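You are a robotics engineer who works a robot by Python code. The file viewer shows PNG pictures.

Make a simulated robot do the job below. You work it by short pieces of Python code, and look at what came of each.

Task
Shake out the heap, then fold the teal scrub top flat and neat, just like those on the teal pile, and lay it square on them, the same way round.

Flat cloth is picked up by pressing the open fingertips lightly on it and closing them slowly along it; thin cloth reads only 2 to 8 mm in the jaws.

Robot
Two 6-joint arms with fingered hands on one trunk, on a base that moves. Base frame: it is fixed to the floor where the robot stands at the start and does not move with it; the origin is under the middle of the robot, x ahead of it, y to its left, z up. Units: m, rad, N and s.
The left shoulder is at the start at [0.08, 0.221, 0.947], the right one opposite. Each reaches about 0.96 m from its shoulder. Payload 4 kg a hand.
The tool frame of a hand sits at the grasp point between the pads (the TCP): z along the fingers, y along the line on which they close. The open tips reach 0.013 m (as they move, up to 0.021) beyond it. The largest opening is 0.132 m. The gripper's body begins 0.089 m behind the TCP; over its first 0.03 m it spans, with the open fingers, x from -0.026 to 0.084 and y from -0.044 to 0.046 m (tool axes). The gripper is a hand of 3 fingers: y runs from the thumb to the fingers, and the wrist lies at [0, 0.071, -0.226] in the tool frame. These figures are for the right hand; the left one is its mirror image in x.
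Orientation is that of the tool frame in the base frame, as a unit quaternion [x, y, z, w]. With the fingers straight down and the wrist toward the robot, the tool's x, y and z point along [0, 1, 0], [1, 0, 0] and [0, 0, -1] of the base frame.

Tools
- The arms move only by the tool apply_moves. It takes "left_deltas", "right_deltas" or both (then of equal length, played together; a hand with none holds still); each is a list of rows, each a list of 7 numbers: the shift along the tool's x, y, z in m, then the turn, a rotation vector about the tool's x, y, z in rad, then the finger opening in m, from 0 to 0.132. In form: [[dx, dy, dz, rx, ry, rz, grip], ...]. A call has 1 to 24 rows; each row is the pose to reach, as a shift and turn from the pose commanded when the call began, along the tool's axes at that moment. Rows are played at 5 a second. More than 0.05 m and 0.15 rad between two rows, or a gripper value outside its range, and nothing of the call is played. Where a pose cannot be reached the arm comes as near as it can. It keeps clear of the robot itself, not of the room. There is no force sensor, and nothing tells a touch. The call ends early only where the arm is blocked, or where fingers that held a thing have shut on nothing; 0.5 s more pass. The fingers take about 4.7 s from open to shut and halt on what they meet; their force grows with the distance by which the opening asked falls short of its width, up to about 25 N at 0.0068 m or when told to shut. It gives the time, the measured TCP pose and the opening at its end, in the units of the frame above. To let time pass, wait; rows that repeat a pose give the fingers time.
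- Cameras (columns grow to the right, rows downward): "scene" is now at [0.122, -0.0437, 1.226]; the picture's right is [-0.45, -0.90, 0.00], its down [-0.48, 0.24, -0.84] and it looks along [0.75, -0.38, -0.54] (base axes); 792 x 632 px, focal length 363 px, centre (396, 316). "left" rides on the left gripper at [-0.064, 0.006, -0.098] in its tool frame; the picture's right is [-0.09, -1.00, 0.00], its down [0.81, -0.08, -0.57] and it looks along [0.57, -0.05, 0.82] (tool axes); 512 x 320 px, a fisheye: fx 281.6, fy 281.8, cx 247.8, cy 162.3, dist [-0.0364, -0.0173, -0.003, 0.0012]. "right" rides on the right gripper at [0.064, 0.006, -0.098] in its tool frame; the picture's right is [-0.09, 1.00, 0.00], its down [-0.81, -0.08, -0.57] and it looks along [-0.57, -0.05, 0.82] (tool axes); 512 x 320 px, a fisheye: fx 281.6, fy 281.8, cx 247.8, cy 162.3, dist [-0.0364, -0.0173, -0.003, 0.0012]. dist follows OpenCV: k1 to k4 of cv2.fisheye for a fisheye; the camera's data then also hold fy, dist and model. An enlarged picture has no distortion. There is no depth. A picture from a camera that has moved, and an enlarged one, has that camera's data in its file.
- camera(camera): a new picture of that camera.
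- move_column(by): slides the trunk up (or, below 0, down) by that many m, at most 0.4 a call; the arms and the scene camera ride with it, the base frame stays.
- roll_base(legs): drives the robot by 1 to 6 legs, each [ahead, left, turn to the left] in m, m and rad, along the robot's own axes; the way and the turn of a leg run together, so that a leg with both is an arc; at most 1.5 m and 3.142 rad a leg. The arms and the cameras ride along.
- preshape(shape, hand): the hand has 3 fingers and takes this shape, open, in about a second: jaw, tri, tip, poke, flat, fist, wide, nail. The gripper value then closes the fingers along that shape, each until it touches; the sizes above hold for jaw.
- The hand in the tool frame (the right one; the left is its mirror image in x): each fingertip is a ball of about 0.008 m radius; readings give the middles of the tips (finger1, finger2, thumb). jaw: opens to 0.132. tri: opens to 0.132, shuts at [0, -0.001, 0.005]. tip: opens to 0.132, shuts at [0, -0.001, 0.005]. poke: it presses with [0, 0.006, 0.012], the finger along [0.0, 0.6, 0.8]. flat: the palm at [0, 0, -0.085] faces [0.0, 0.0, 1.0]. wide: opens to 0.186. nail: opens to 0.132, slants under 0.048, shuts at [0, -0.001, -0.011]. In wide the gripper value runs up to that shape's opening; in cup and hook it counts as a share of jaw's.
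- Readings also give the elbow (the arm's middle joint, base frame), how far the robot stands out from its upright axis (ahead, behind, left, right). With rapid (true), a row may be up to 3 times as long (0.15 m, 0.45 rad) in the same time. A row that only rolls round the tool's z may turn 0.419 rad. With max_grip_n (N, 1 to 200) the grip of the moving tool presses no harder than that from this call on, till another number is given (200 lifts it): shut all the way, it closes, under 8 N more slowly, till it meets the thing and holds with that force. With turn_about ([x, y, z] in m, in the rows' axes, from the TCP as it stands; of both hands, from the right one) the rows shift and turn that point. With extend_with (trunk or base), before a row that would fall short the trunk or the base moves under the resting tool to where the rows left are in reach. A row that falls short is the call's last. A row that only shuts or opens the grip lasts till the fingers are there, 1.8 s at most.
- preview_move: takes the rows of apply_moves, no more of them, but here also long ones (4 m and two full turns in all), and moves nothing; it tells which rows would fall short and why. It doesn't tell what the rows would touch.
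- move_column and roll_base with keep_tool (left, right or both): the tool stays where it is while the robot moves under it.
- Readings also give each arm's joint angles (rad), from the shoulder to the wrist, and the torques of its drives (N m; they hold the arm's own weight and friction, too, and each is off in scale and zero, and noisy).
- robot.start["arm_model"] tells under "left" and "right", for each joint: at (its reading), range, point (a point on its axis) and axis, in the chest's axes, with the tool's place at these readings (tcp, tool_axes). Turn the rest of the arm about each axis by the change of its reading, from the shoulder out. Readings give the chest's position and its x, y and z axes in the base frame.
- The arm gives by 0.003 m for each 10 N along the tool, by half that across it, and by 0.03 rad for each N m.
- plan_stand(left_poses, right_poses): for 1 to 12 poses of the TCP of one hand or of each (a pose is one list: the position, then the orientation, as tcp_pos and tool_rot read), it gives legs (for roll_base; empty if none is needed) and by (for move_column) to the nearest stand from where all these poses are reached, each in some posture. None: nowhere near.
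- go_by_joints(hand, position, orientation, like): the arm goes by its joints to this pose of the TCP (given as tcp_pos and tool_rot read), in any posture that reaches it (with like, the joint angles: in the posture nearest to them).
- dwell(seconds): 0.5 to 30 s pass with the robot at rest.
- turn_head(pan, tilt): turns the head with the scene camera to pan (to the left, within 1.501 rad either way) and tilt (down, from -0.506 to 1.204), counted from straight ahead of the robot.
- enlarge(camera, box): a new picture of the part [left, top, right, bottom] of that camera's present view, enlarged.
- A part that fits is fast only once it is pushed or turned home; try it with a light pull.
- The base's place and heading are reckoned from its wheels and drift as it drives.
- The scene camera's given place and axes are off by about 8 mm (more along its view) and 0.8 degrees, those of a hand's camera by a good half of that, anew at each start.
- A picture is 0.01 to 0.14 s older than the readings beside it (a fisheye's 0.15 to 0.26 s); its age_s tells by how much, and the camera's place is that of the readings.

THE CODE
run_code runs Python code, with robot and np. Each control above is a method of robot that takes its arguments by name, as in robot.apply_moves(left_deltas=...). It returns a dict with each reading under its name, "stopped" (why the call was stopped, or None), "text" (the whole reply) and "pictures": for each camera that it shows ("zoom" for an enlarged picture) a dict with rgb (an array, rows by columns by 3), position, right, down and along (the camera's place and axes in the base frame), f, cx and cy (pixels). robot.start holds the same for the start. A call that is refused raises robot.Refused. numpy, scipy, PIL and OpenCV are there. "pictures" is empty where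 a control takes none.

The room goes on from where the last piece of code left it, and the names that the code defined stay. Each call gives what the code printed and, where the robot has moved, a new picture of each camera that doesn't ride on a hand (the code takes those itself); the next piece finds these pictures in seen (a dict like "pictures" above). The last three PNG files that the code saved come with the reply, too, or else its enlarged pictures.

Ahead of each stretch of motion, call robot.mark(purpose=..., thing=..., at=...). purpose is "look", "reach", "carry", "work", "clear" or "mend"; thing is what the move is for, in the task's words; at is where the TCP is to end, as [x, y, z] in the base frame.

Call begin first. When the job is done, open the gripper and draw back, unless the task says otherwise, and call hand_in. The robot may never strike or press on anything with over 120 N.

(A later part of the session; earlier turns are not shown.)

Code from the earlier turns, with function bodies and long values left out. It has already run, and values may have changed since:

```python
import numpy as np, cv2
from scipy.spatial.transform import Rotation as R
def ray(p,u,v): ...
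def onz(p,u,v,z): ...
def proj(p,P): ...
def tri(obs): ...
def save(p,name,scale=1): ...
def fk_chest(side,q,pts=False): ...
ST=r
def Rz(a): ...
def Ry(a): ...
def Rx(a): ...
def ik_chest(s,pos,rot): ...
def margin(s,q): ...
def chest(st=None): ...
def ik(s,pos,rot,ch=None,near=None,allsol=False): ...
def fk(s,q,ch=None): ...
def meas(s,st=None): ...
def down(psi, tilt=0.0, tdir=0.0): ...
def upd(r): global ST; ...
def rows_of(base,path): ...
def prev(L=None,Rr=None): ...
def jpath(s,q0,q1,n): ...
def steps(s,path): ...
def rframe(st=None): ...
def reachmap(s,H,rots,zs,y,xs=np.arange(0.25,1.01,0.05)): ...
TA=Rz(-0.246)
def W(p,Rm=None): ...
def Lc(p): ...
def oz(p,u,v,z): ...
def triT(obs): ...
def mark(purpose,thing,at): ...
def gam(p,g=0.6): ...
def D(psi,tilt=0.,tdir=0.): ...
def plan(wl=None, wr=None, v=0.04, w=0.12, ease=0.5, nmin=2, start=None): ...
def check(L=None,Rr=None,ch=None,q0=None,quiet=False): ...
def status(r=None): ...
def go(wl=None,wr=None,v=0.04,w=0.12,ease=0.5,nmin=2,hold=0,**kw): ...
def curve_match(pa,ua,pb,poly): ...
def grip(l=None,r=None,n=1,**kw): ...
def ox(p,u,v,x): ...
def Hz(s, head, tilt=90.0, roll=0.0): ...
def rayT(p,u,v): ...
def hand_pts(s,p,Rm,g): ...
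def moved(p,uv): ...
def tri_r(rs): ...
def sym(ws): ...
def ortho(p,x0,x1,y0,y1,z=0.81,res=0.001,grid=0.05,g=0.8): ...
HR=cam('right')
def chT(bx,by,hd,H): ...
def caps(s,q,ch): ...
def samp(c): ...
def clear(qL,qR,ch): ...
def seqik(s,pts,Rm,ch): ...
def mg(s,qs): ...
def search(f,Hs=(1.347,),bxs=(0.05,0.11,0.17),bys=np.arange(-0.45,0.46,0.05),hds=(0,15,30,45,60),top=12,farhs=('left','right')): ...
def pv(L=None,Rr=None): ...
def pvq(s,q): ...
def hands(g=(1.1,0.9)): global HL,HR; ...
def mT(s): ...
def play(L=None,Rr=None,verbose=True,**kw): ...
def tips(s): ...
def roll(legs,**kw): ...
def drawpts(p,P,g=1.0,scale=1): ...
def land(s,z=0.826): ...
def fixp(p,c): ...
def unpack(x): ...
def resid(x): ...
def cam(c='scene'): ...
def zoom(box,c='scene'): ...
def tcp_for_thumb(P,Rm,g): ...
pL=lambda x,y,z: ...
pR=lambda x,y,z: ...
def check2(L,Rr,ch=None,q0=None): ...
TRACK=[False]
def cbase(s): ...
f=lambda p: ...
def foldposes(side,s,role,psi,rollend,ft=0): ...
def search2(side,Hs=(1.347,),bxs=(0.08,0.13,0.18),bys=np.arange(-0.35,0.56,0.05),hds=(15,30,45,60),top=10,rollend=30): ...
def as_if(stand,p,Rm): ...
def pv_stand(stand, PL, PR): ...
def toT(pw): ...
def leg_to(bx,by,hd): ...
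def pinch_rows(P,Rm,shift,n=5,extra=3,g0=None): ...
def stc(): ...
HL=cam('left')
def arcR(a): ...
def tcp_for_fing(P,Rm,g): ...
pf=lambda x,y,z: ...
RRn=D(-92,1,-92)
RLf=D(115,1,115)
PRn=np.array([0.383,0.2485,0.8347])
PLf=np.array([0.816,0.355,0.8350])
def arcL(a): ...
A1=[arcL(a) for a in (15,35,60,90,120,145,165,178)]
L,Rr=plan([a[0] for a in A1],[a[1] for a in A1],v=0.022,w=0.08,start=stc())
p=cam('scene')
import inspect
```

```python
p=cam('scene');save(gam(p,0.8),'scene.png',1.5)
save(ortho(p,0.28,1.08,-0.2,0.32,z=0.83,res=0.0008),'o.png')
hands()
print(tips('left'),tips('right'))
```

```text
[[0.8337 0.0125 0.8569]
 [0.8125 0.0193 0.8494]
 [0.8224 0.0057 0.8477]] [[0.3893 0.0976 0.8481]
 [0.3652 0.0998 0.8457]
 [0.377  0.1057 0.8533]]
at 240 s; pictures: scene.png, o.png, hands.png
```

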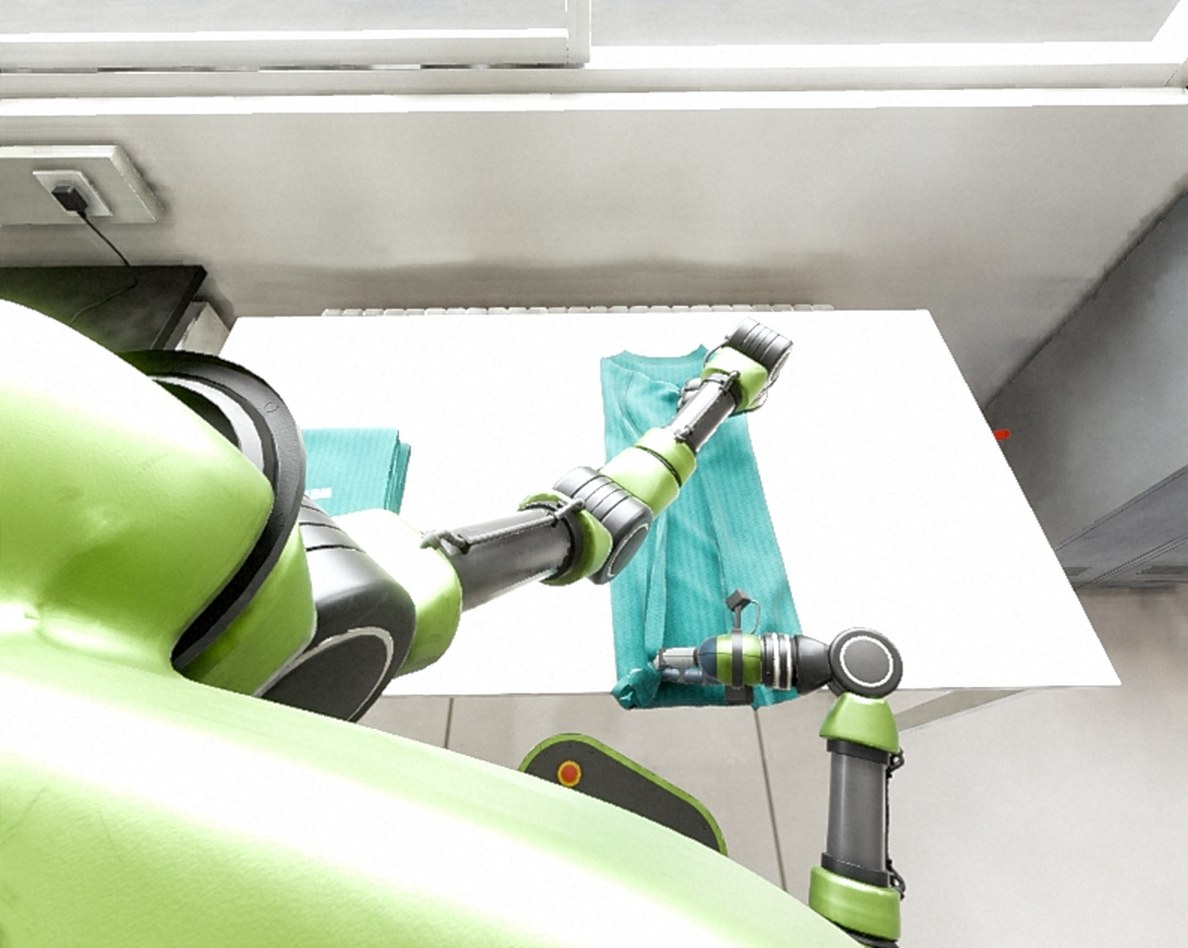

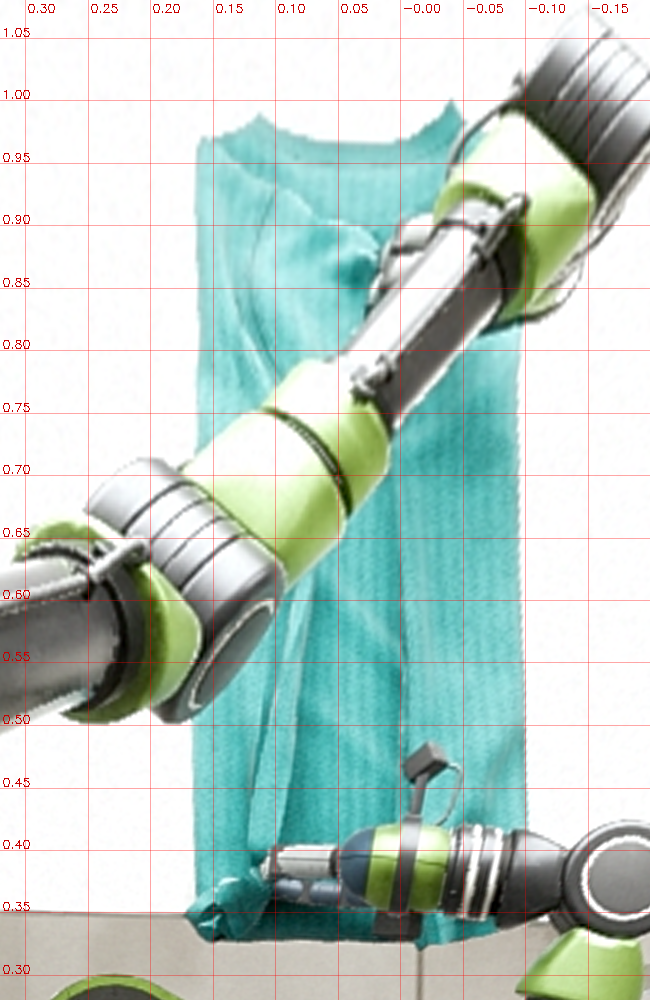

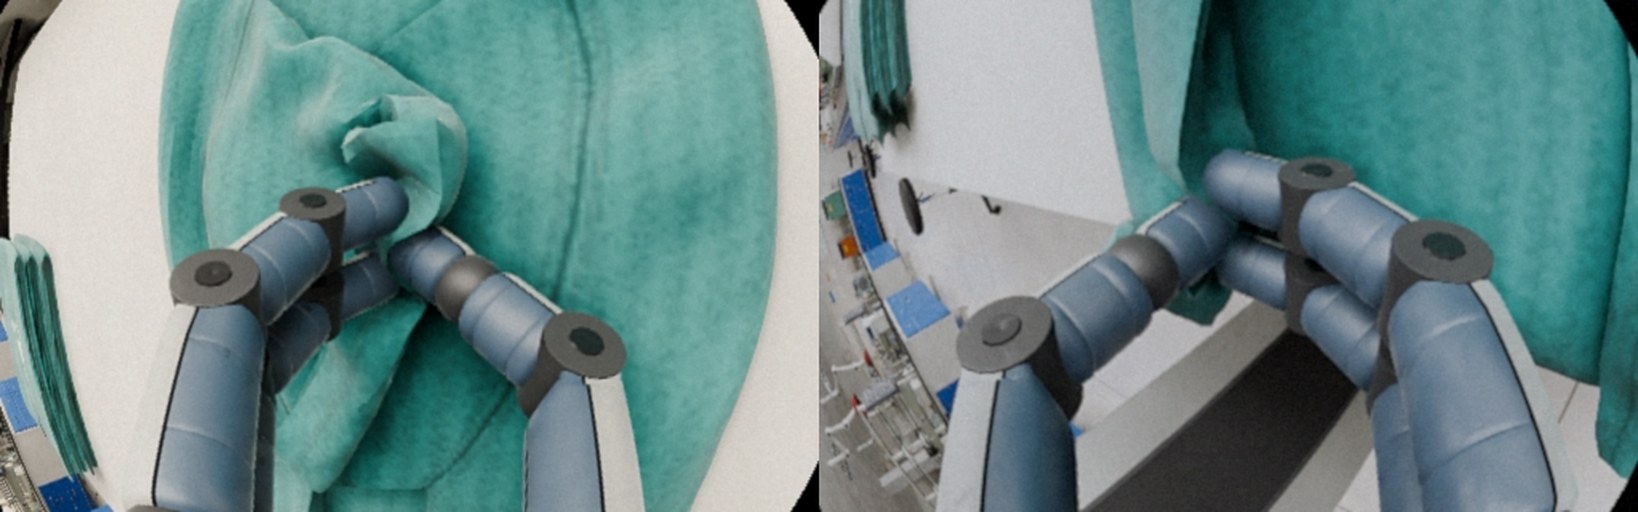

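```python
z1=zoom([380,380,512,486]);save(gam(z1,0.8),'z1.png')
z2=zoom([380,215,560,359]);save(gam(z2,0.8),'z2.png')
z3=zoom([150,20,400,260],'right');save(gam(z3,0.8),'z3.png')
```

```text
at 240 s; pictures: z1.png, z2.png, z3.png
```

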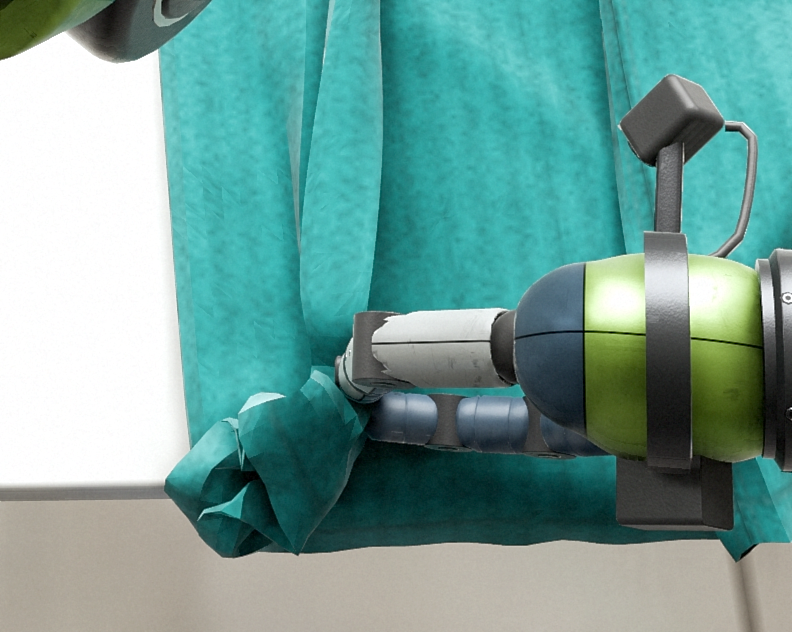

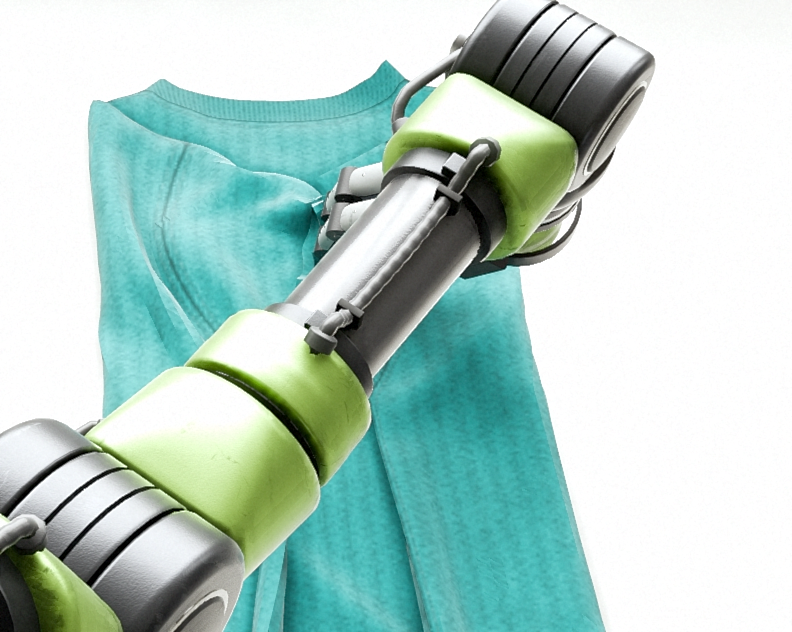

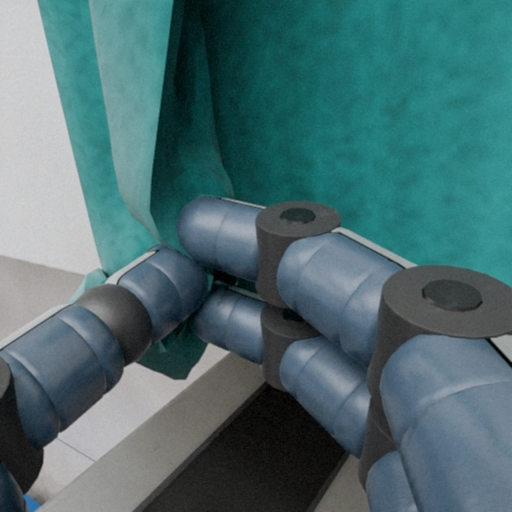

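```python
mark('clear','left side of the teal scrub top',[0.37,0.095,0.86])
S=stc()
pl,Rl=Lc(S['left'][0]),TA.T@S['left'][1];pr,Rr_=Lc(S['right'][0]),TA.T@S['right'][1]
print(pl,pr)
go(wl=[(pl+[0,0.002,0.002],None,0.0)],wr=[(pr+[-0.007,0.001,0.004],None,0.0)],start=None) if False else None
L,Rr=plan([(pl+[0,0.002,0.003],Rl,0.0)],[(pr+[-0.007,0.001,0.005],Rr_,0.0)],start=S,nmin=2)
play(L,Rr)
grip(l=0.026,r=0.026)
hands()
z1=zoom([380,380,512,486]);save(gam(z1,0.8),'z1.png')
print(tips('left'),tips('right'))
```

```text
[0.821  0.0101 0.8551] [0.3771 0.0985 0.8528]
t 240.9 stopped None base [0.1076 0.213 ] -0.524 chest z 1.3472
  left [0.8206 0.0109 0.8577] w 0.0 q [-0.206, 0.642, 0.0, 1.047, -0.058, -1.36, 1.979]
  right [0.3703 0.0981 0.8577] w 0.0 q [-0.257, -0.281, 0.0, 2.004, 1.384, -1.707, 1.581]
  off left [-0.0004 -0.0012 -0.0004] low [0.8522 0.8443 0.8426]
  off right [ 0.0002 -0.0014 -0.0001] low [0.845  0.8426 0.8502]
t 242.0 stopped None base [0.1076 0.213 ] -0.524 chest z 1.3472
  left [0.8207 0.0109 0.8577] w 0.025 q [-0.206, 0.642, 0.0, 1.047, -0.058, -1.36, 1.979]
  right [0.3698 0.0981 0.8576] w 0.0281 q [-0.255, -0.281, 0.0, 2.004, 1.386, -1.707, 1.581]
[[ 0.8349  0.0286  0.8699]
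 [ 0.8139  0.0348  0.861 ]
 [ 0.8203 -0.0057  0.8423]] [[0.3815 0.0826 0.841 ]
 [0.3583 0.0862 0.8401]
 [0.3709 0.1179 0.8674]]
at 242 s; pictures: scene, hands.png, z1.png
```

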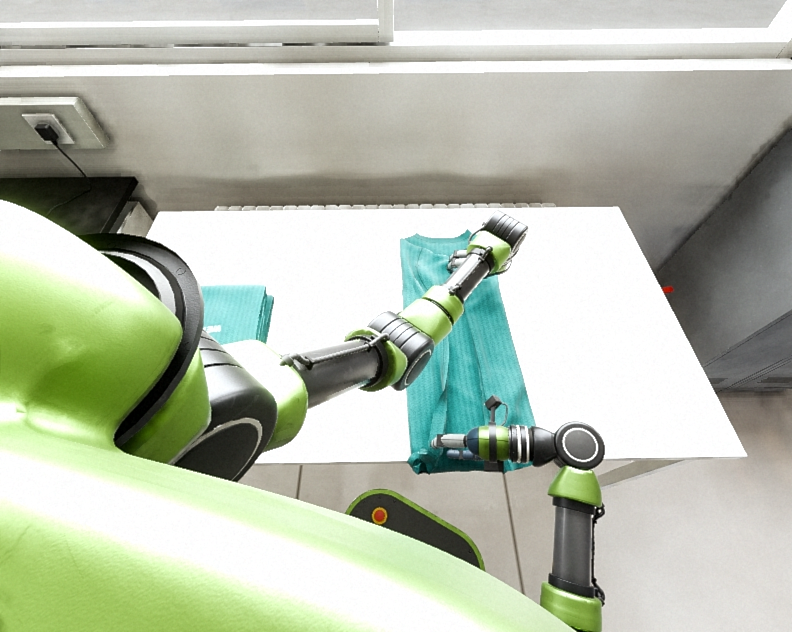

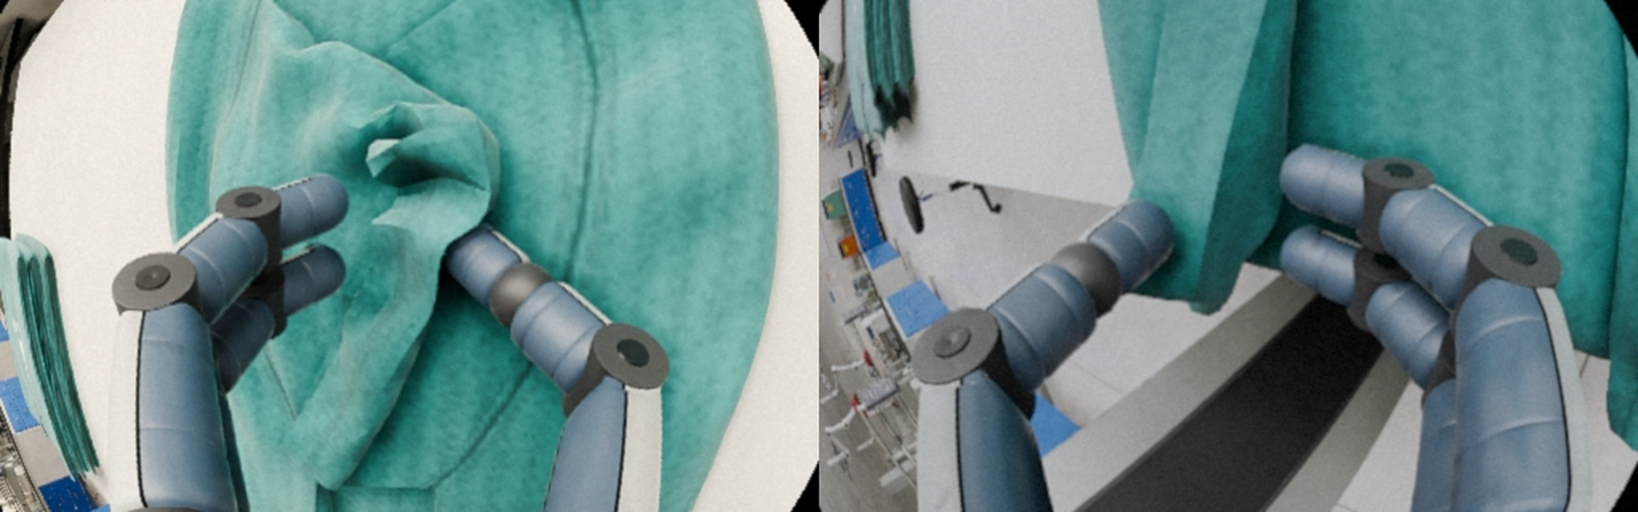

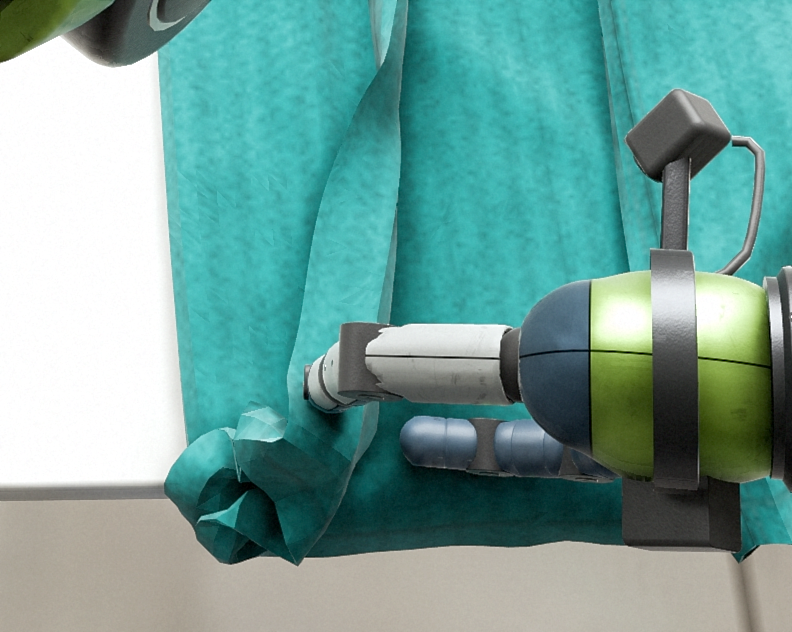

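```python
mark('reach','curled edges of the teal scrub top',[0.36,0.125,0.905])
S=stc()
pl,Rl=Lc(S['left'][0]),TA.T@S['left'][1];pr,Rr_=Lc(S['right'][0]),TA.T@S['right'][1]
Rx=lambda a: R.from_euler('x',a,degrees=True).as_matrix()
RL1=Rx(-10)@D(85,25,0);RR1=Rx(0)@D(-92,5,0)
L,Rr=plan([(pl+[0,-0.008,0.018],Rx(26)@D(85,25,0)),([0.825,0.04,0.915],RL1)],[(pr+[0,-0.004,0.02],Rx(30)@D(-92,10,0)),([0.36,0.12,0.915],RR1,0.035)],start=S,v=0.03)
print(len(L),check2(L,Rr))
```

```text
left rows 8 bad [] margin 0.64 maxdq 0.11 elbow z 1.01 q [ 0.08  0.37  0.    1.58  0.64 -1.26  1.82]
right rows 8 bad [] margin 0.19 maxdq 0.11 elbow z 9.00 q [-0.76 -0.14  0.    2.33  0.67 -1.82  2.11]
  clearance arms/trunk [0.064  0.0006]
8 True
at 242 s; pictures: none, as the robot has not moved
```

```python
play(L,Rr)
hands()
z1=zoom([380,380,512,486]);save(gam(z1,0.8),'z1.png')
save(np.hstack([ortho(HL,0.62,1.02,-0.12,0.2,z=0.835,res=0.0005,g=1.0),ortho(HR,0.29,0.69,-0.12,0.2,z=0.83,res=0.0005,g=0.8)]),'o.png')
```

```text
t 244.2 stopped None base [0.1076 0.213 ] -0.524 chest z 1.3472
  left [0.825  0.0398 0.9151] w 0.0257 q [0.072, 0.374, 0.0, 1.593, 0.621, -1.269, 1.84]
  right [0.3594 0.1195 0.9149] w 0.0351 q [-0.768, -0.145, 0.0, 2.34, 0.67, -1.824, 2.114]
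  off left [ 0.     -0.0002  0.0001] low [0.9047 0.8956 0.9065]
  off right [-0.0006 -0.0005 -0.0001] low [0.9029 0.9006 0.9029]
at 244 s; pictures: scene, hands.png, z1.png, o.png
```

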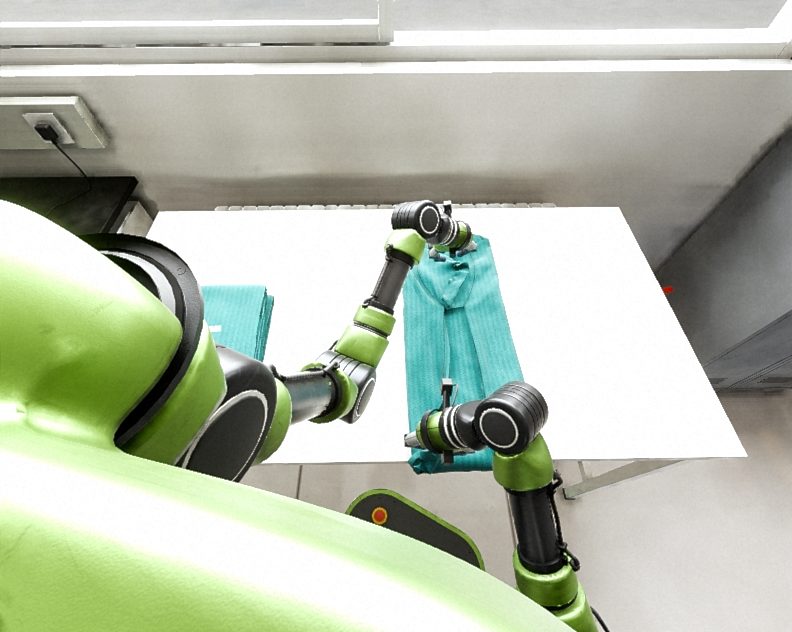

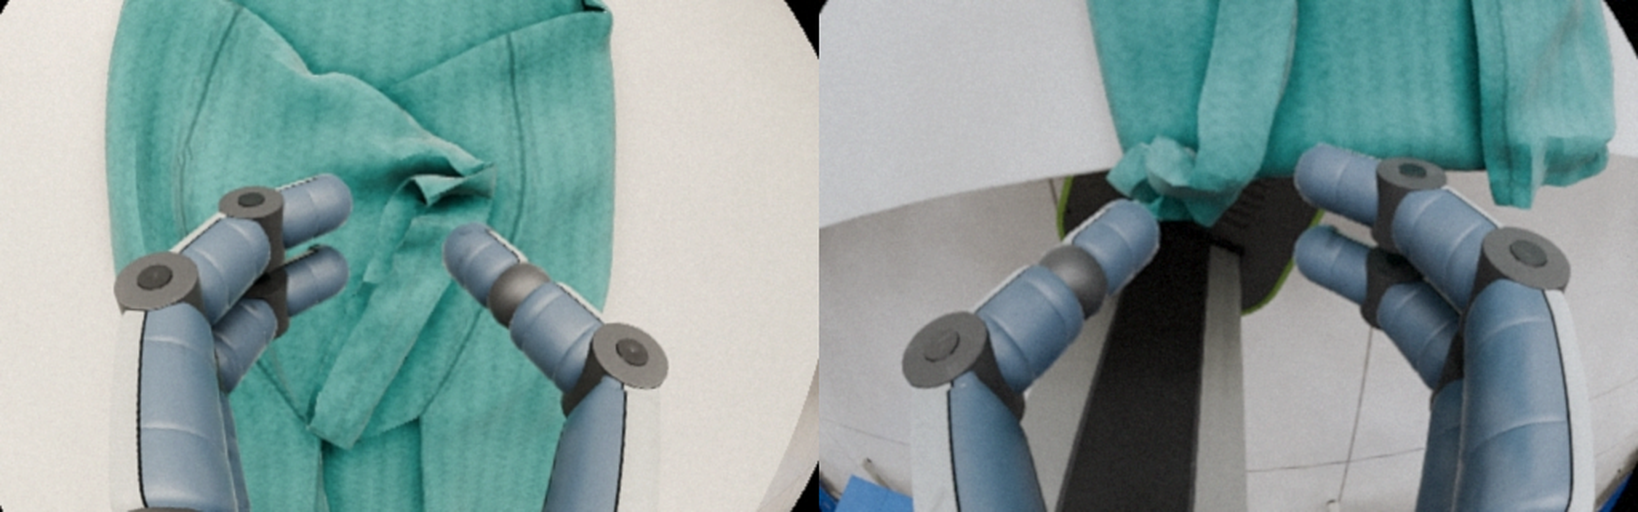

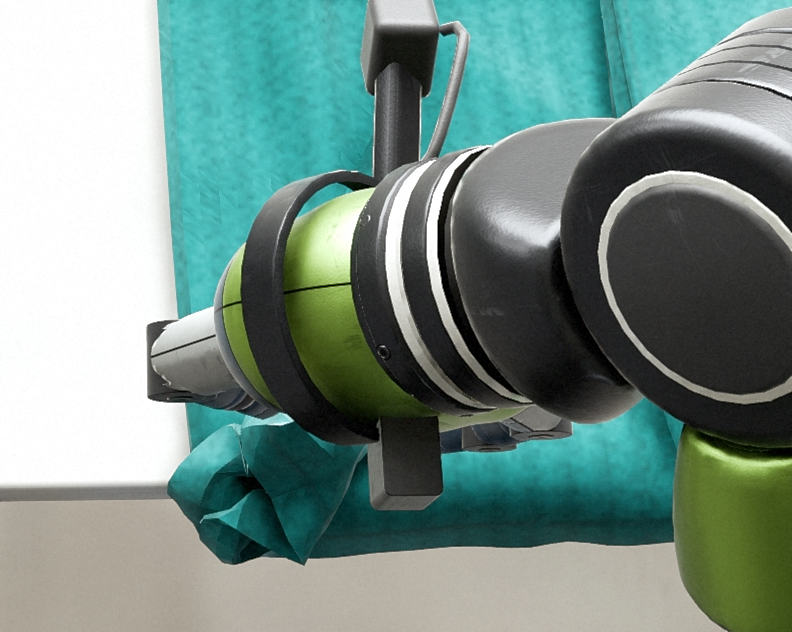

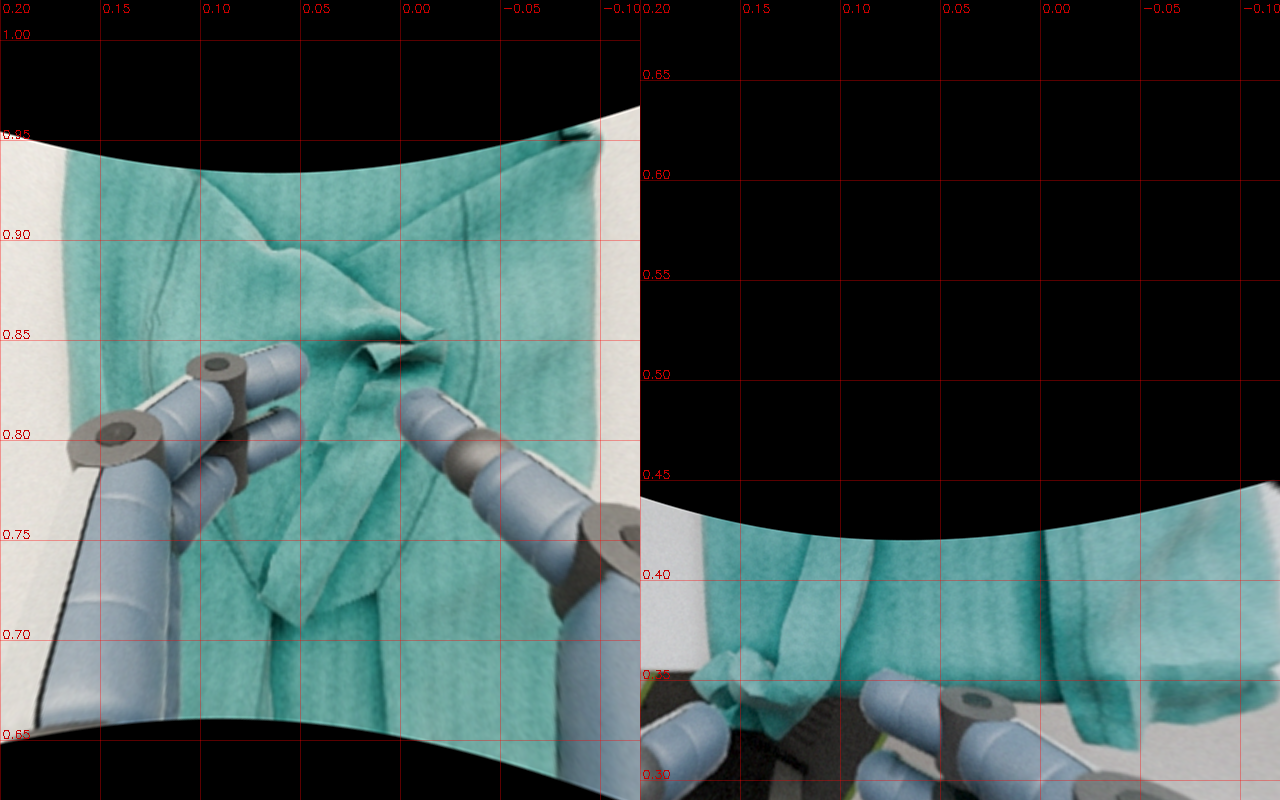

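```python
zr=zoom([150,50,310,170],'right');save(gam(zr,0.8),'zr.png')
zl=zoom([160,60,350,300],'left');save(gam(zl,1.0),'zl.png')
zs=zoom([400,225,510,330]);save(gam(zs,0.9),'zs.png')
```

```text
at 244 s; pictures: zr.png, zl.png, zs.png
```

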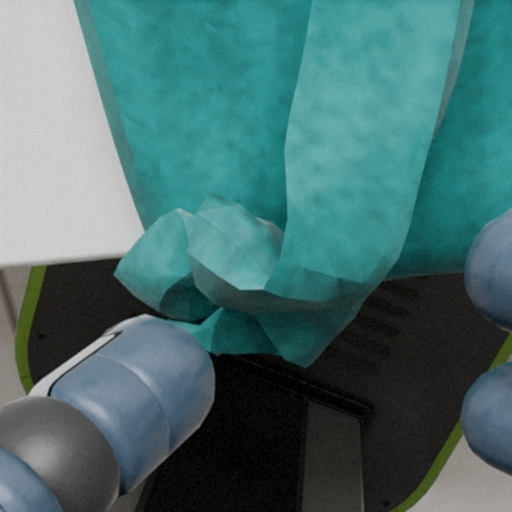

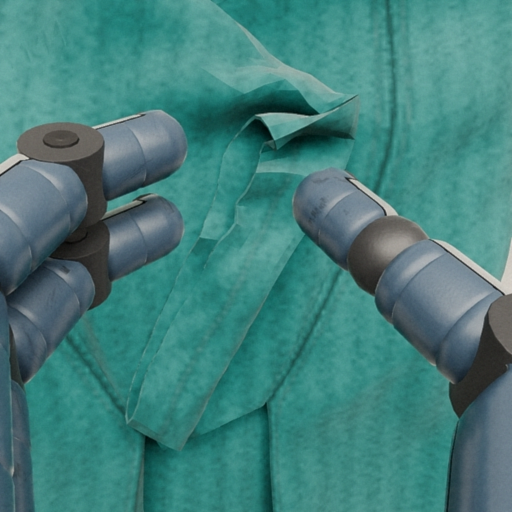

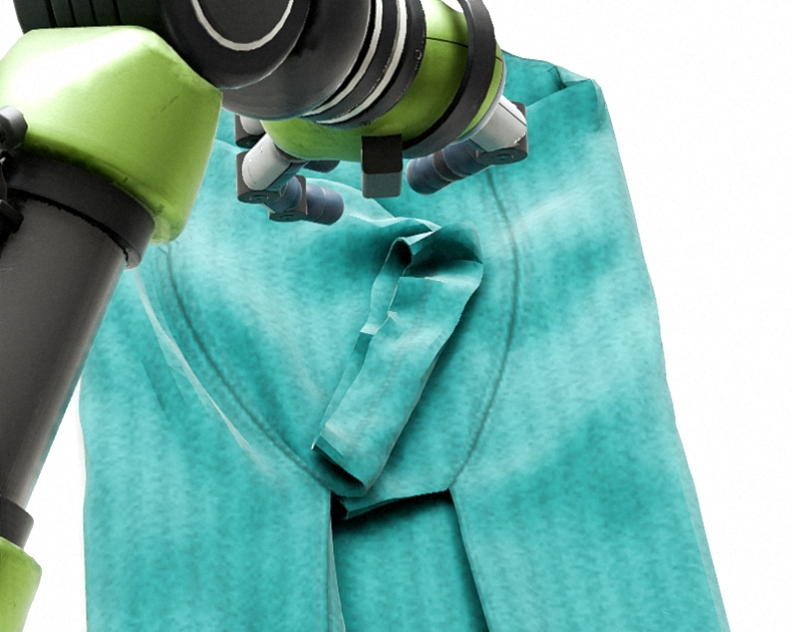

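```python
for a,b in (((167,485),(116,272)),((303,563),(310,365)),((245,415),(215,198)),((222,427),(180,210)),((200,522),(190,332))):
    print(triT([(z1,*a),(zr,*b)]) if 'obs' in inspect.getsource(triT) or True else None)
```

```text
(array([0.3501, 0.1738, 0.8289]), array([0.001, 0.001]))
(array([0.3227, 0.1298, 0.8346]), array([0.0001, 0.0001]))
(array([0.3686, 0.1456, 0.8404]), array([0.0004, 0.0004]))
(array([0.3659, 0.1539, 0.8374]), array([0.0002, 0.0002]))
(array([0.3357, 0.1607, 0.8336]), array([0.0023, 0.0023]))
at 244 s; pictures: none, as the robot has not moved
```

```python
RLb=D(64,15,-116);gl=0.026
RRb=Rx(-14)@D(-92,4,0);gr=0.035
dl=np.array([-0.438,-0.899,0])
a0=np.array([0.812,0.066,0.8375])
wl=[(tcp_for_fing(a0+[0.002,0.006,0.028],RLb,gl),RLb,gl),(tcp_for_fing(a0,RLb,gl),),(tcp_for_fing(a0+dl*0.05,RLb,gl),),(tcp_for_fing(a0+dl*0.105,RLb,gl),),(tcp_for_fing(a0+dl*0.125+[0,0,0.02],RLb,gl),),(tcp_for_fing(a0+dl*0.125+[0,0,0.06],RLb,gl),)]
b=[[0.369,0.176,0.862],[0.368,0.166,0.8335],[0.364,0.11,0.833],[0.359,0.05,0.833],[0.358,0.035,0.852],[0.36,0.04,0.895]]
wr=[(tcp_for_thumb(q,RRb,gr),RRb,gr) for q in b]
L,Rr=plan(wl,wr,start=stc(),v=0.018)
print(len(L),check2(L,Rr))
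for w_ in wl+wr: print(np.round(w_[0],3))
```

```text
left rows 20 bad [] margin 0.28 maxdq 0.15 elbow z 1.02 q [-0.02  0.69  0.    1.09  0.96 -1.62  1.79]
right rows 20 bad [18, 19] margin 0.03 maxdq 0.06 elbow z 9.00 q [-0.58 -0.18  0.    2.32  0.49 -1.97  1.86]
  clearance arms/trunk [ 0.0534 -0.0137]
20 False
[0.806 0.055 0.884]
[0.804 0.049 0.856]
[0.782 0.004 0.856]
[ 0.758 -0.045  0.856]
[ 0.749 -0.063  0.876]
[ 0.749 -0.063  0.916]
[0.368 0.152 0.88 ]
[0.367 0.142 0.851]
[0.363 0.086 0.851]
[0.358 0.026 0.851]
[0.357 0.011 0.87 ]
[0.359 0.016 0.913]
at 244 s; pictures: none, as the robot has not moved
```

```python
RRb=Rx(-12)@D(-92,7,0);RRe=Rx(-4)@D(-92,15,0)
wr=[(tcp_for_thumb(q,RRb,gr),RRb,gr) for q in b[:5]]+[(tcp_for_thumb([0.37,0.03,0.90],RRe,gr),RRe,gr)]
L,Rr=plan(wl,wr,start=stc(),v=0.018)
assert check2(L,Rr)
mark('work','cuff and hem corner of the teal scrub top',[0.37,0.005,0.91])
play(L,Rr)
hands()
p=cam('scene')
zs=zoom([385,215,545,490]);save(gam(zs,0.9),'zs.png')
save(np.hstack([ortho(HL,0.62,1.02,-0.12,0.2,z=0.835,res=0.0005,g=1.0),ortho(HR,0.29,0.69,-0.12,0.2,z=0.83,res=0.0005,g=0.8)]),'o.png')
```

```text
left rows 20 bad [] margin 0.28 maxdq 0.16 elbow z 1.02 q [-0.02  0.69  0.    1.09  0.96 -1.62  1.79]
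right rows 20 bad [] margin 0.12 maxdq 0.07 elbow z 9.00 q [-0.39 -0.25  0.    2.41  0.71 -1.89  1.7 ]
  clearance arms/trunk [ 0.0563 -0.0182]
t 248.7 stopped None base [0.1076 0.213 ] -0.524 chest z 1.3472
  left [ 0.7486 -0.0647  0.9149] w 0.0257 q [-0.019, 0.681, 0.0, 1.11, 0.951, -1.623, 1.801]
  right [0.3671 0.0042 0.9132] w 0.0355 q [-0.394, -0.258, 0.0, 2.424, 0.705, -1.894, 1.693]
  off left [-0.0003 -0.0013 -0.0009] low [0.8965 0.8979 0.9087]
  off right [-0.001  -0.0006 -0.0002] low [0.905  0.8984 0.9006]
at 249 s; pictures: scene, hands.png, zs.png, o.png
```

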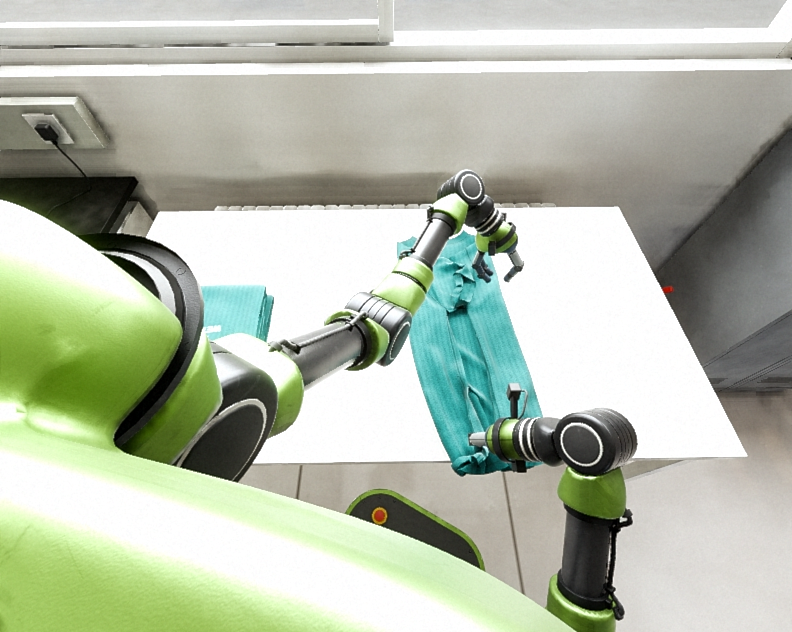

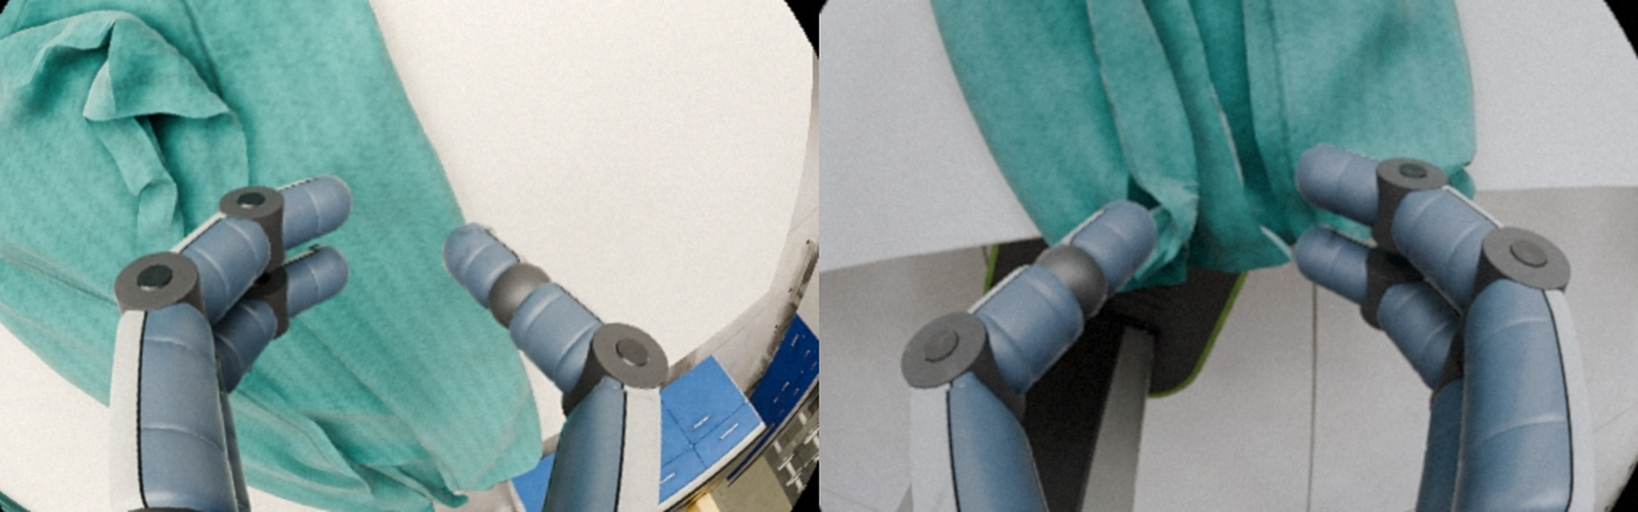

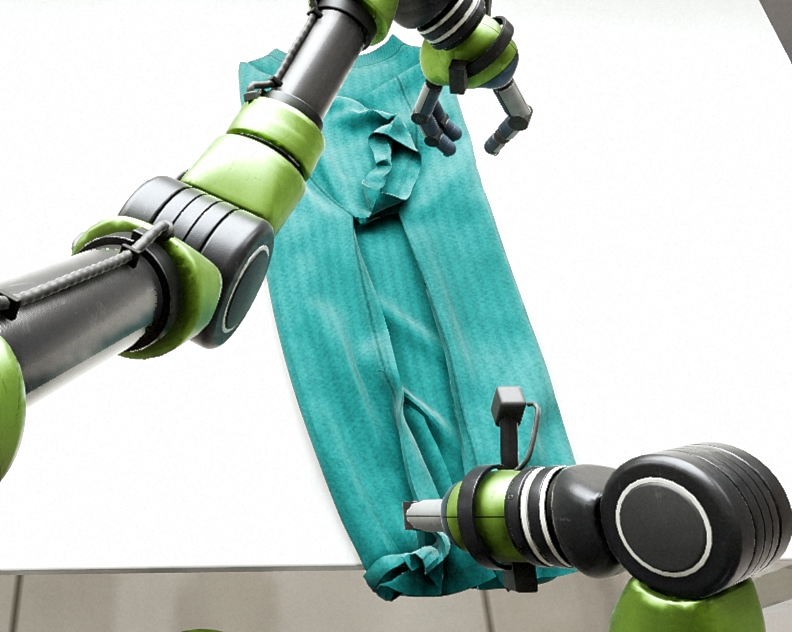

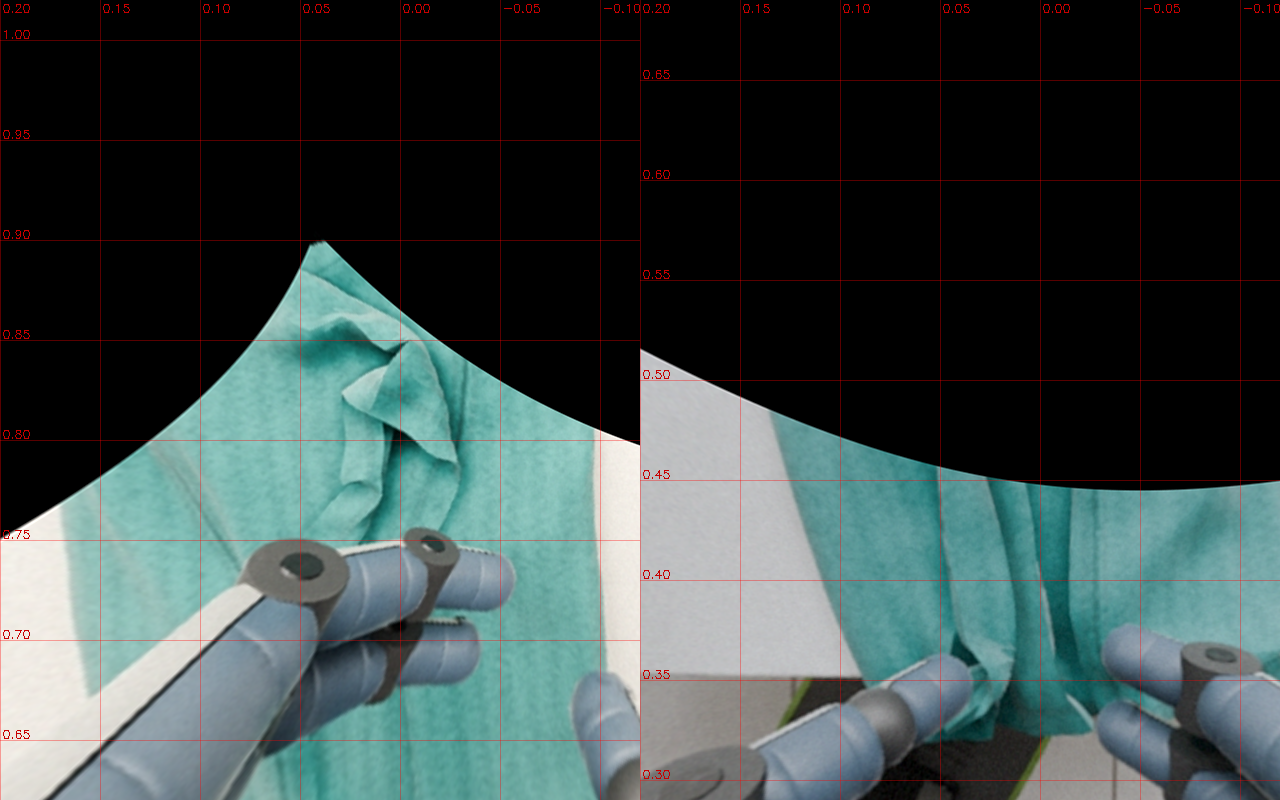

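```python
z1=zoom([425,375,557,481]);save(gam(z1,0.8),'z1.png')
zr=zoom([90,0,430,215],'right');save(gam(zr,0.8),'zr.png',1.6)
save(ortho(p,0.28,1.08,-0.2,0.32,z=0.83,res=0.0008),'o.png')
```

```text
at 249 s; pictures: z1.png, zr.png, o.png
```

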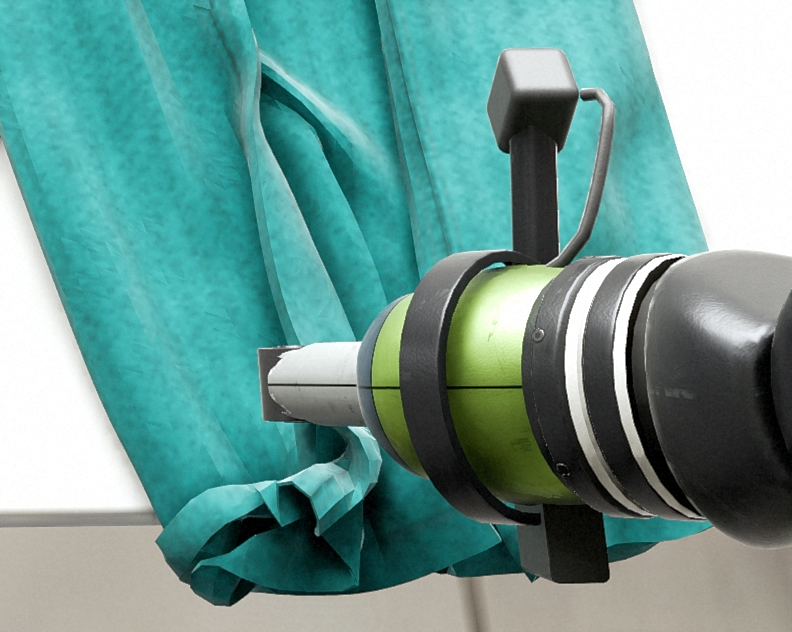

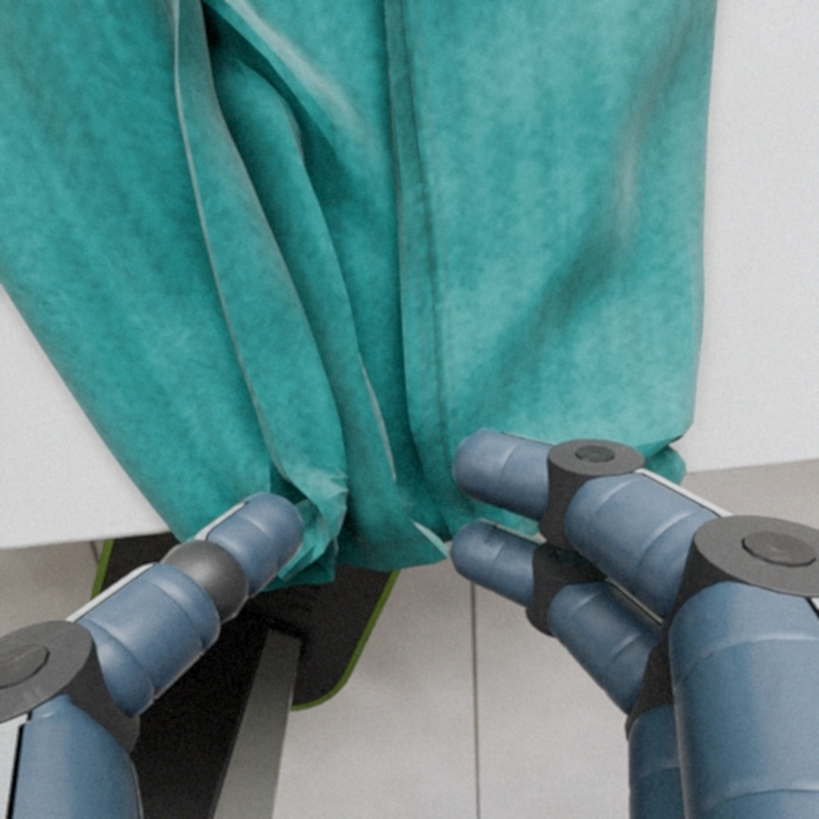

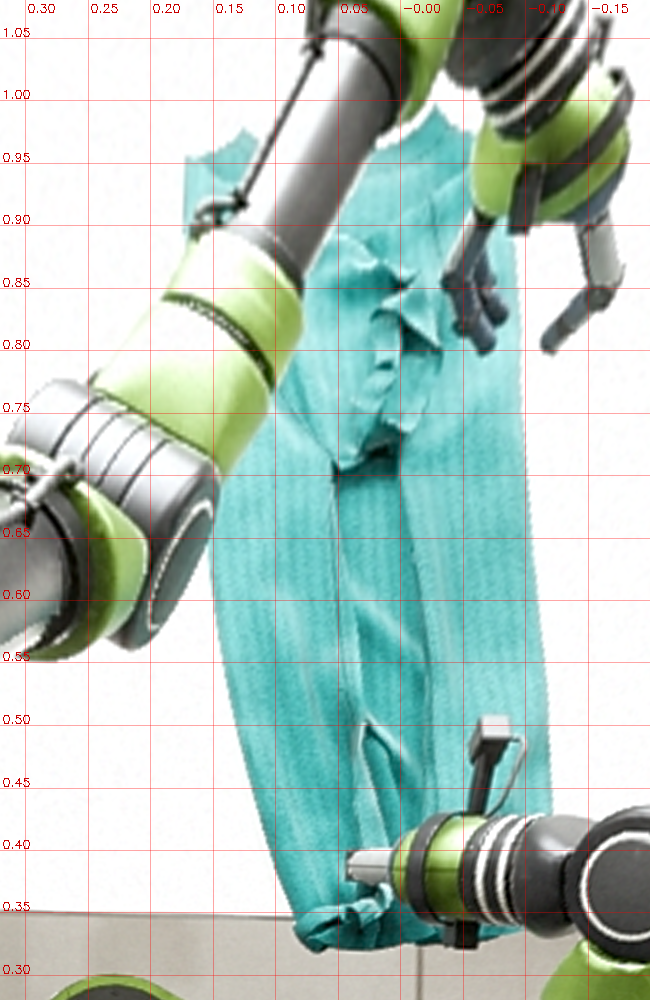

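```python
zl=zoom([0,0,200,190],'left');save(gam(zl,1.0),'zl.png',1.5)
zs=zoom([425,250,500,320]);save(gam(zs,0.9),'zs.png')
```

```text
at 249 s; pictures: zl.png, zs.png
```

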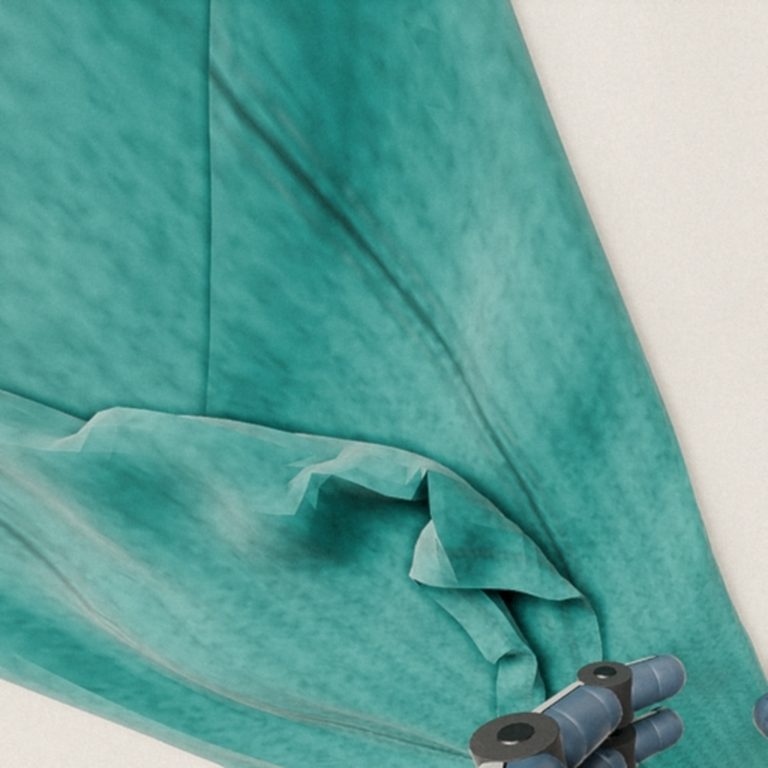

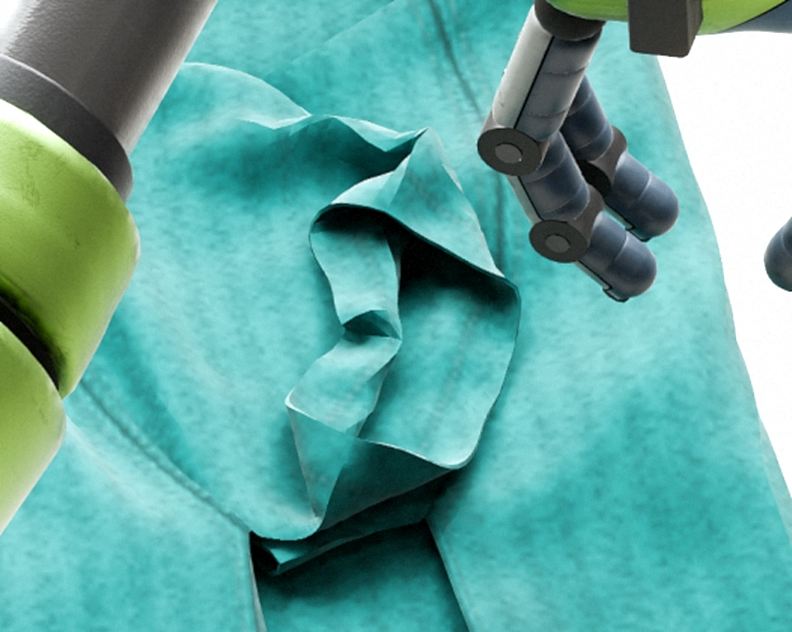

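```python
for a,b_ in (((313,222),(413,577)),((515,287),(582,598)),((428,130),(428,470)),((345,325),(497,660)),((400,340),(535,660)),((185,64),(105,410)),((310,113),(205,415))):
    print(triT([(zs,*a),(zl,b_[0]/1.5,b_[1]/1.5)]))
for a in ((288,403),(465,465),(320,527),(358,437)): print(a,oz(zs,*a,0.835),oz(zs,*a,0.85))
```

```text
(array([0.8228, 0.0258, 0.8378]), array([0.0017, 0.0017]))
(array([ 0.7898, -0.03  ,  0.8438]), array([0.0001, 0.0001]))
(array([ 0.8479, -0.0107,  0.8488]), array([0.0014, 0.0014]))
(array([0.7799, 0.0218, 0.8418]), array([0.0011, 0.0011]))
(array([0.7727, 0.0067, 0.843 ]), array([0.0008, 0.0008]))
(array([0.8873, 0.0582, 0.8399]), array([0.0029, 0.0029]))
(array([0.8697, 0.0266, 0.8465]), array([0.0112, 0.0112]))
(288, 403) [0.7566 0.0394 0.835 ] [0.7456 0.0425 0.85  ]
(465, 465) [ 0.7328 -0.0085  0.835 ] [ 0.7223 -0.0045  0.85  ]
(320, 527) [0.713  0.0354 0.835 ] [0.7028 0.0386 0.85  ]
(358, 437) [0.7438 0.0207 0.835 ] [0.733  0.0242 0.85  ]
at 249 s; pictures: none, as the robot has not moved
```

```python
RLb=D(76,15,-104);gl=0.026
dl=np.array([-0.242,-0.970,0])
a0=np.array([0.812,0.056,0.8335])
f=lambda q:(tcp_for_fing(q,RLb,gl),RLb,gl)
wl=[f(a0+[-0.01,-0.02,0.05]),f(a0+[0.001,0.006,0.02]),f(a0),f(a0+dl*0.035),f(a0+dl*0.07),f(a0+dl*0.085+[0,0,0.004]),f(a0+dl*0.095+[0,0,0.025]),f(a0+dl*0.09+[0,0,0.06])]
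L,_=plan(wl,None,start=stc(),v=0.02)
print(len(L),check2(L,None))
mark('mend','cuff of the teal scrub top',wl[-1][0])
play(L,None)
hands()
zs=zoom([395,225,515,330]);save(gam(zs,0.9),'zs.png')
save(ortho(HL,0.62,1.02,-0.12,0.2,z=0.835,res=0.0005,g=1.0),'o.png')
```

```text
left rows 17 bad [] margin 0.39 maxdq 0.05 elbow z 1.06 q [ 0.03  0.68  0.    1.09  0.92 -1.48  1.88]
  clearance arms/trunk [0.1588 0.0265]
17 True
t 252.7 stopped None base [0.1076 0.213 ] -0.524 chest z 1.3472
  left [ 0.7855 -0.0508  0.9113] w 0.0257 q [0.023, 0.674, 0.0, 1.108, 0.916, -1.487, 1.888]
  right [0.3671 0.0041 0.9131] w 0.0355 q [-0.394, -0.258, 0.0, 2.424, 0.705, -1.894, 1.693]
  off left [-0.0001 -0.0011 -0.0005] low [0.8929 0.8942 0.9051]
at 253 s; pictures: scene, hands.png, zs.png, o.png
```

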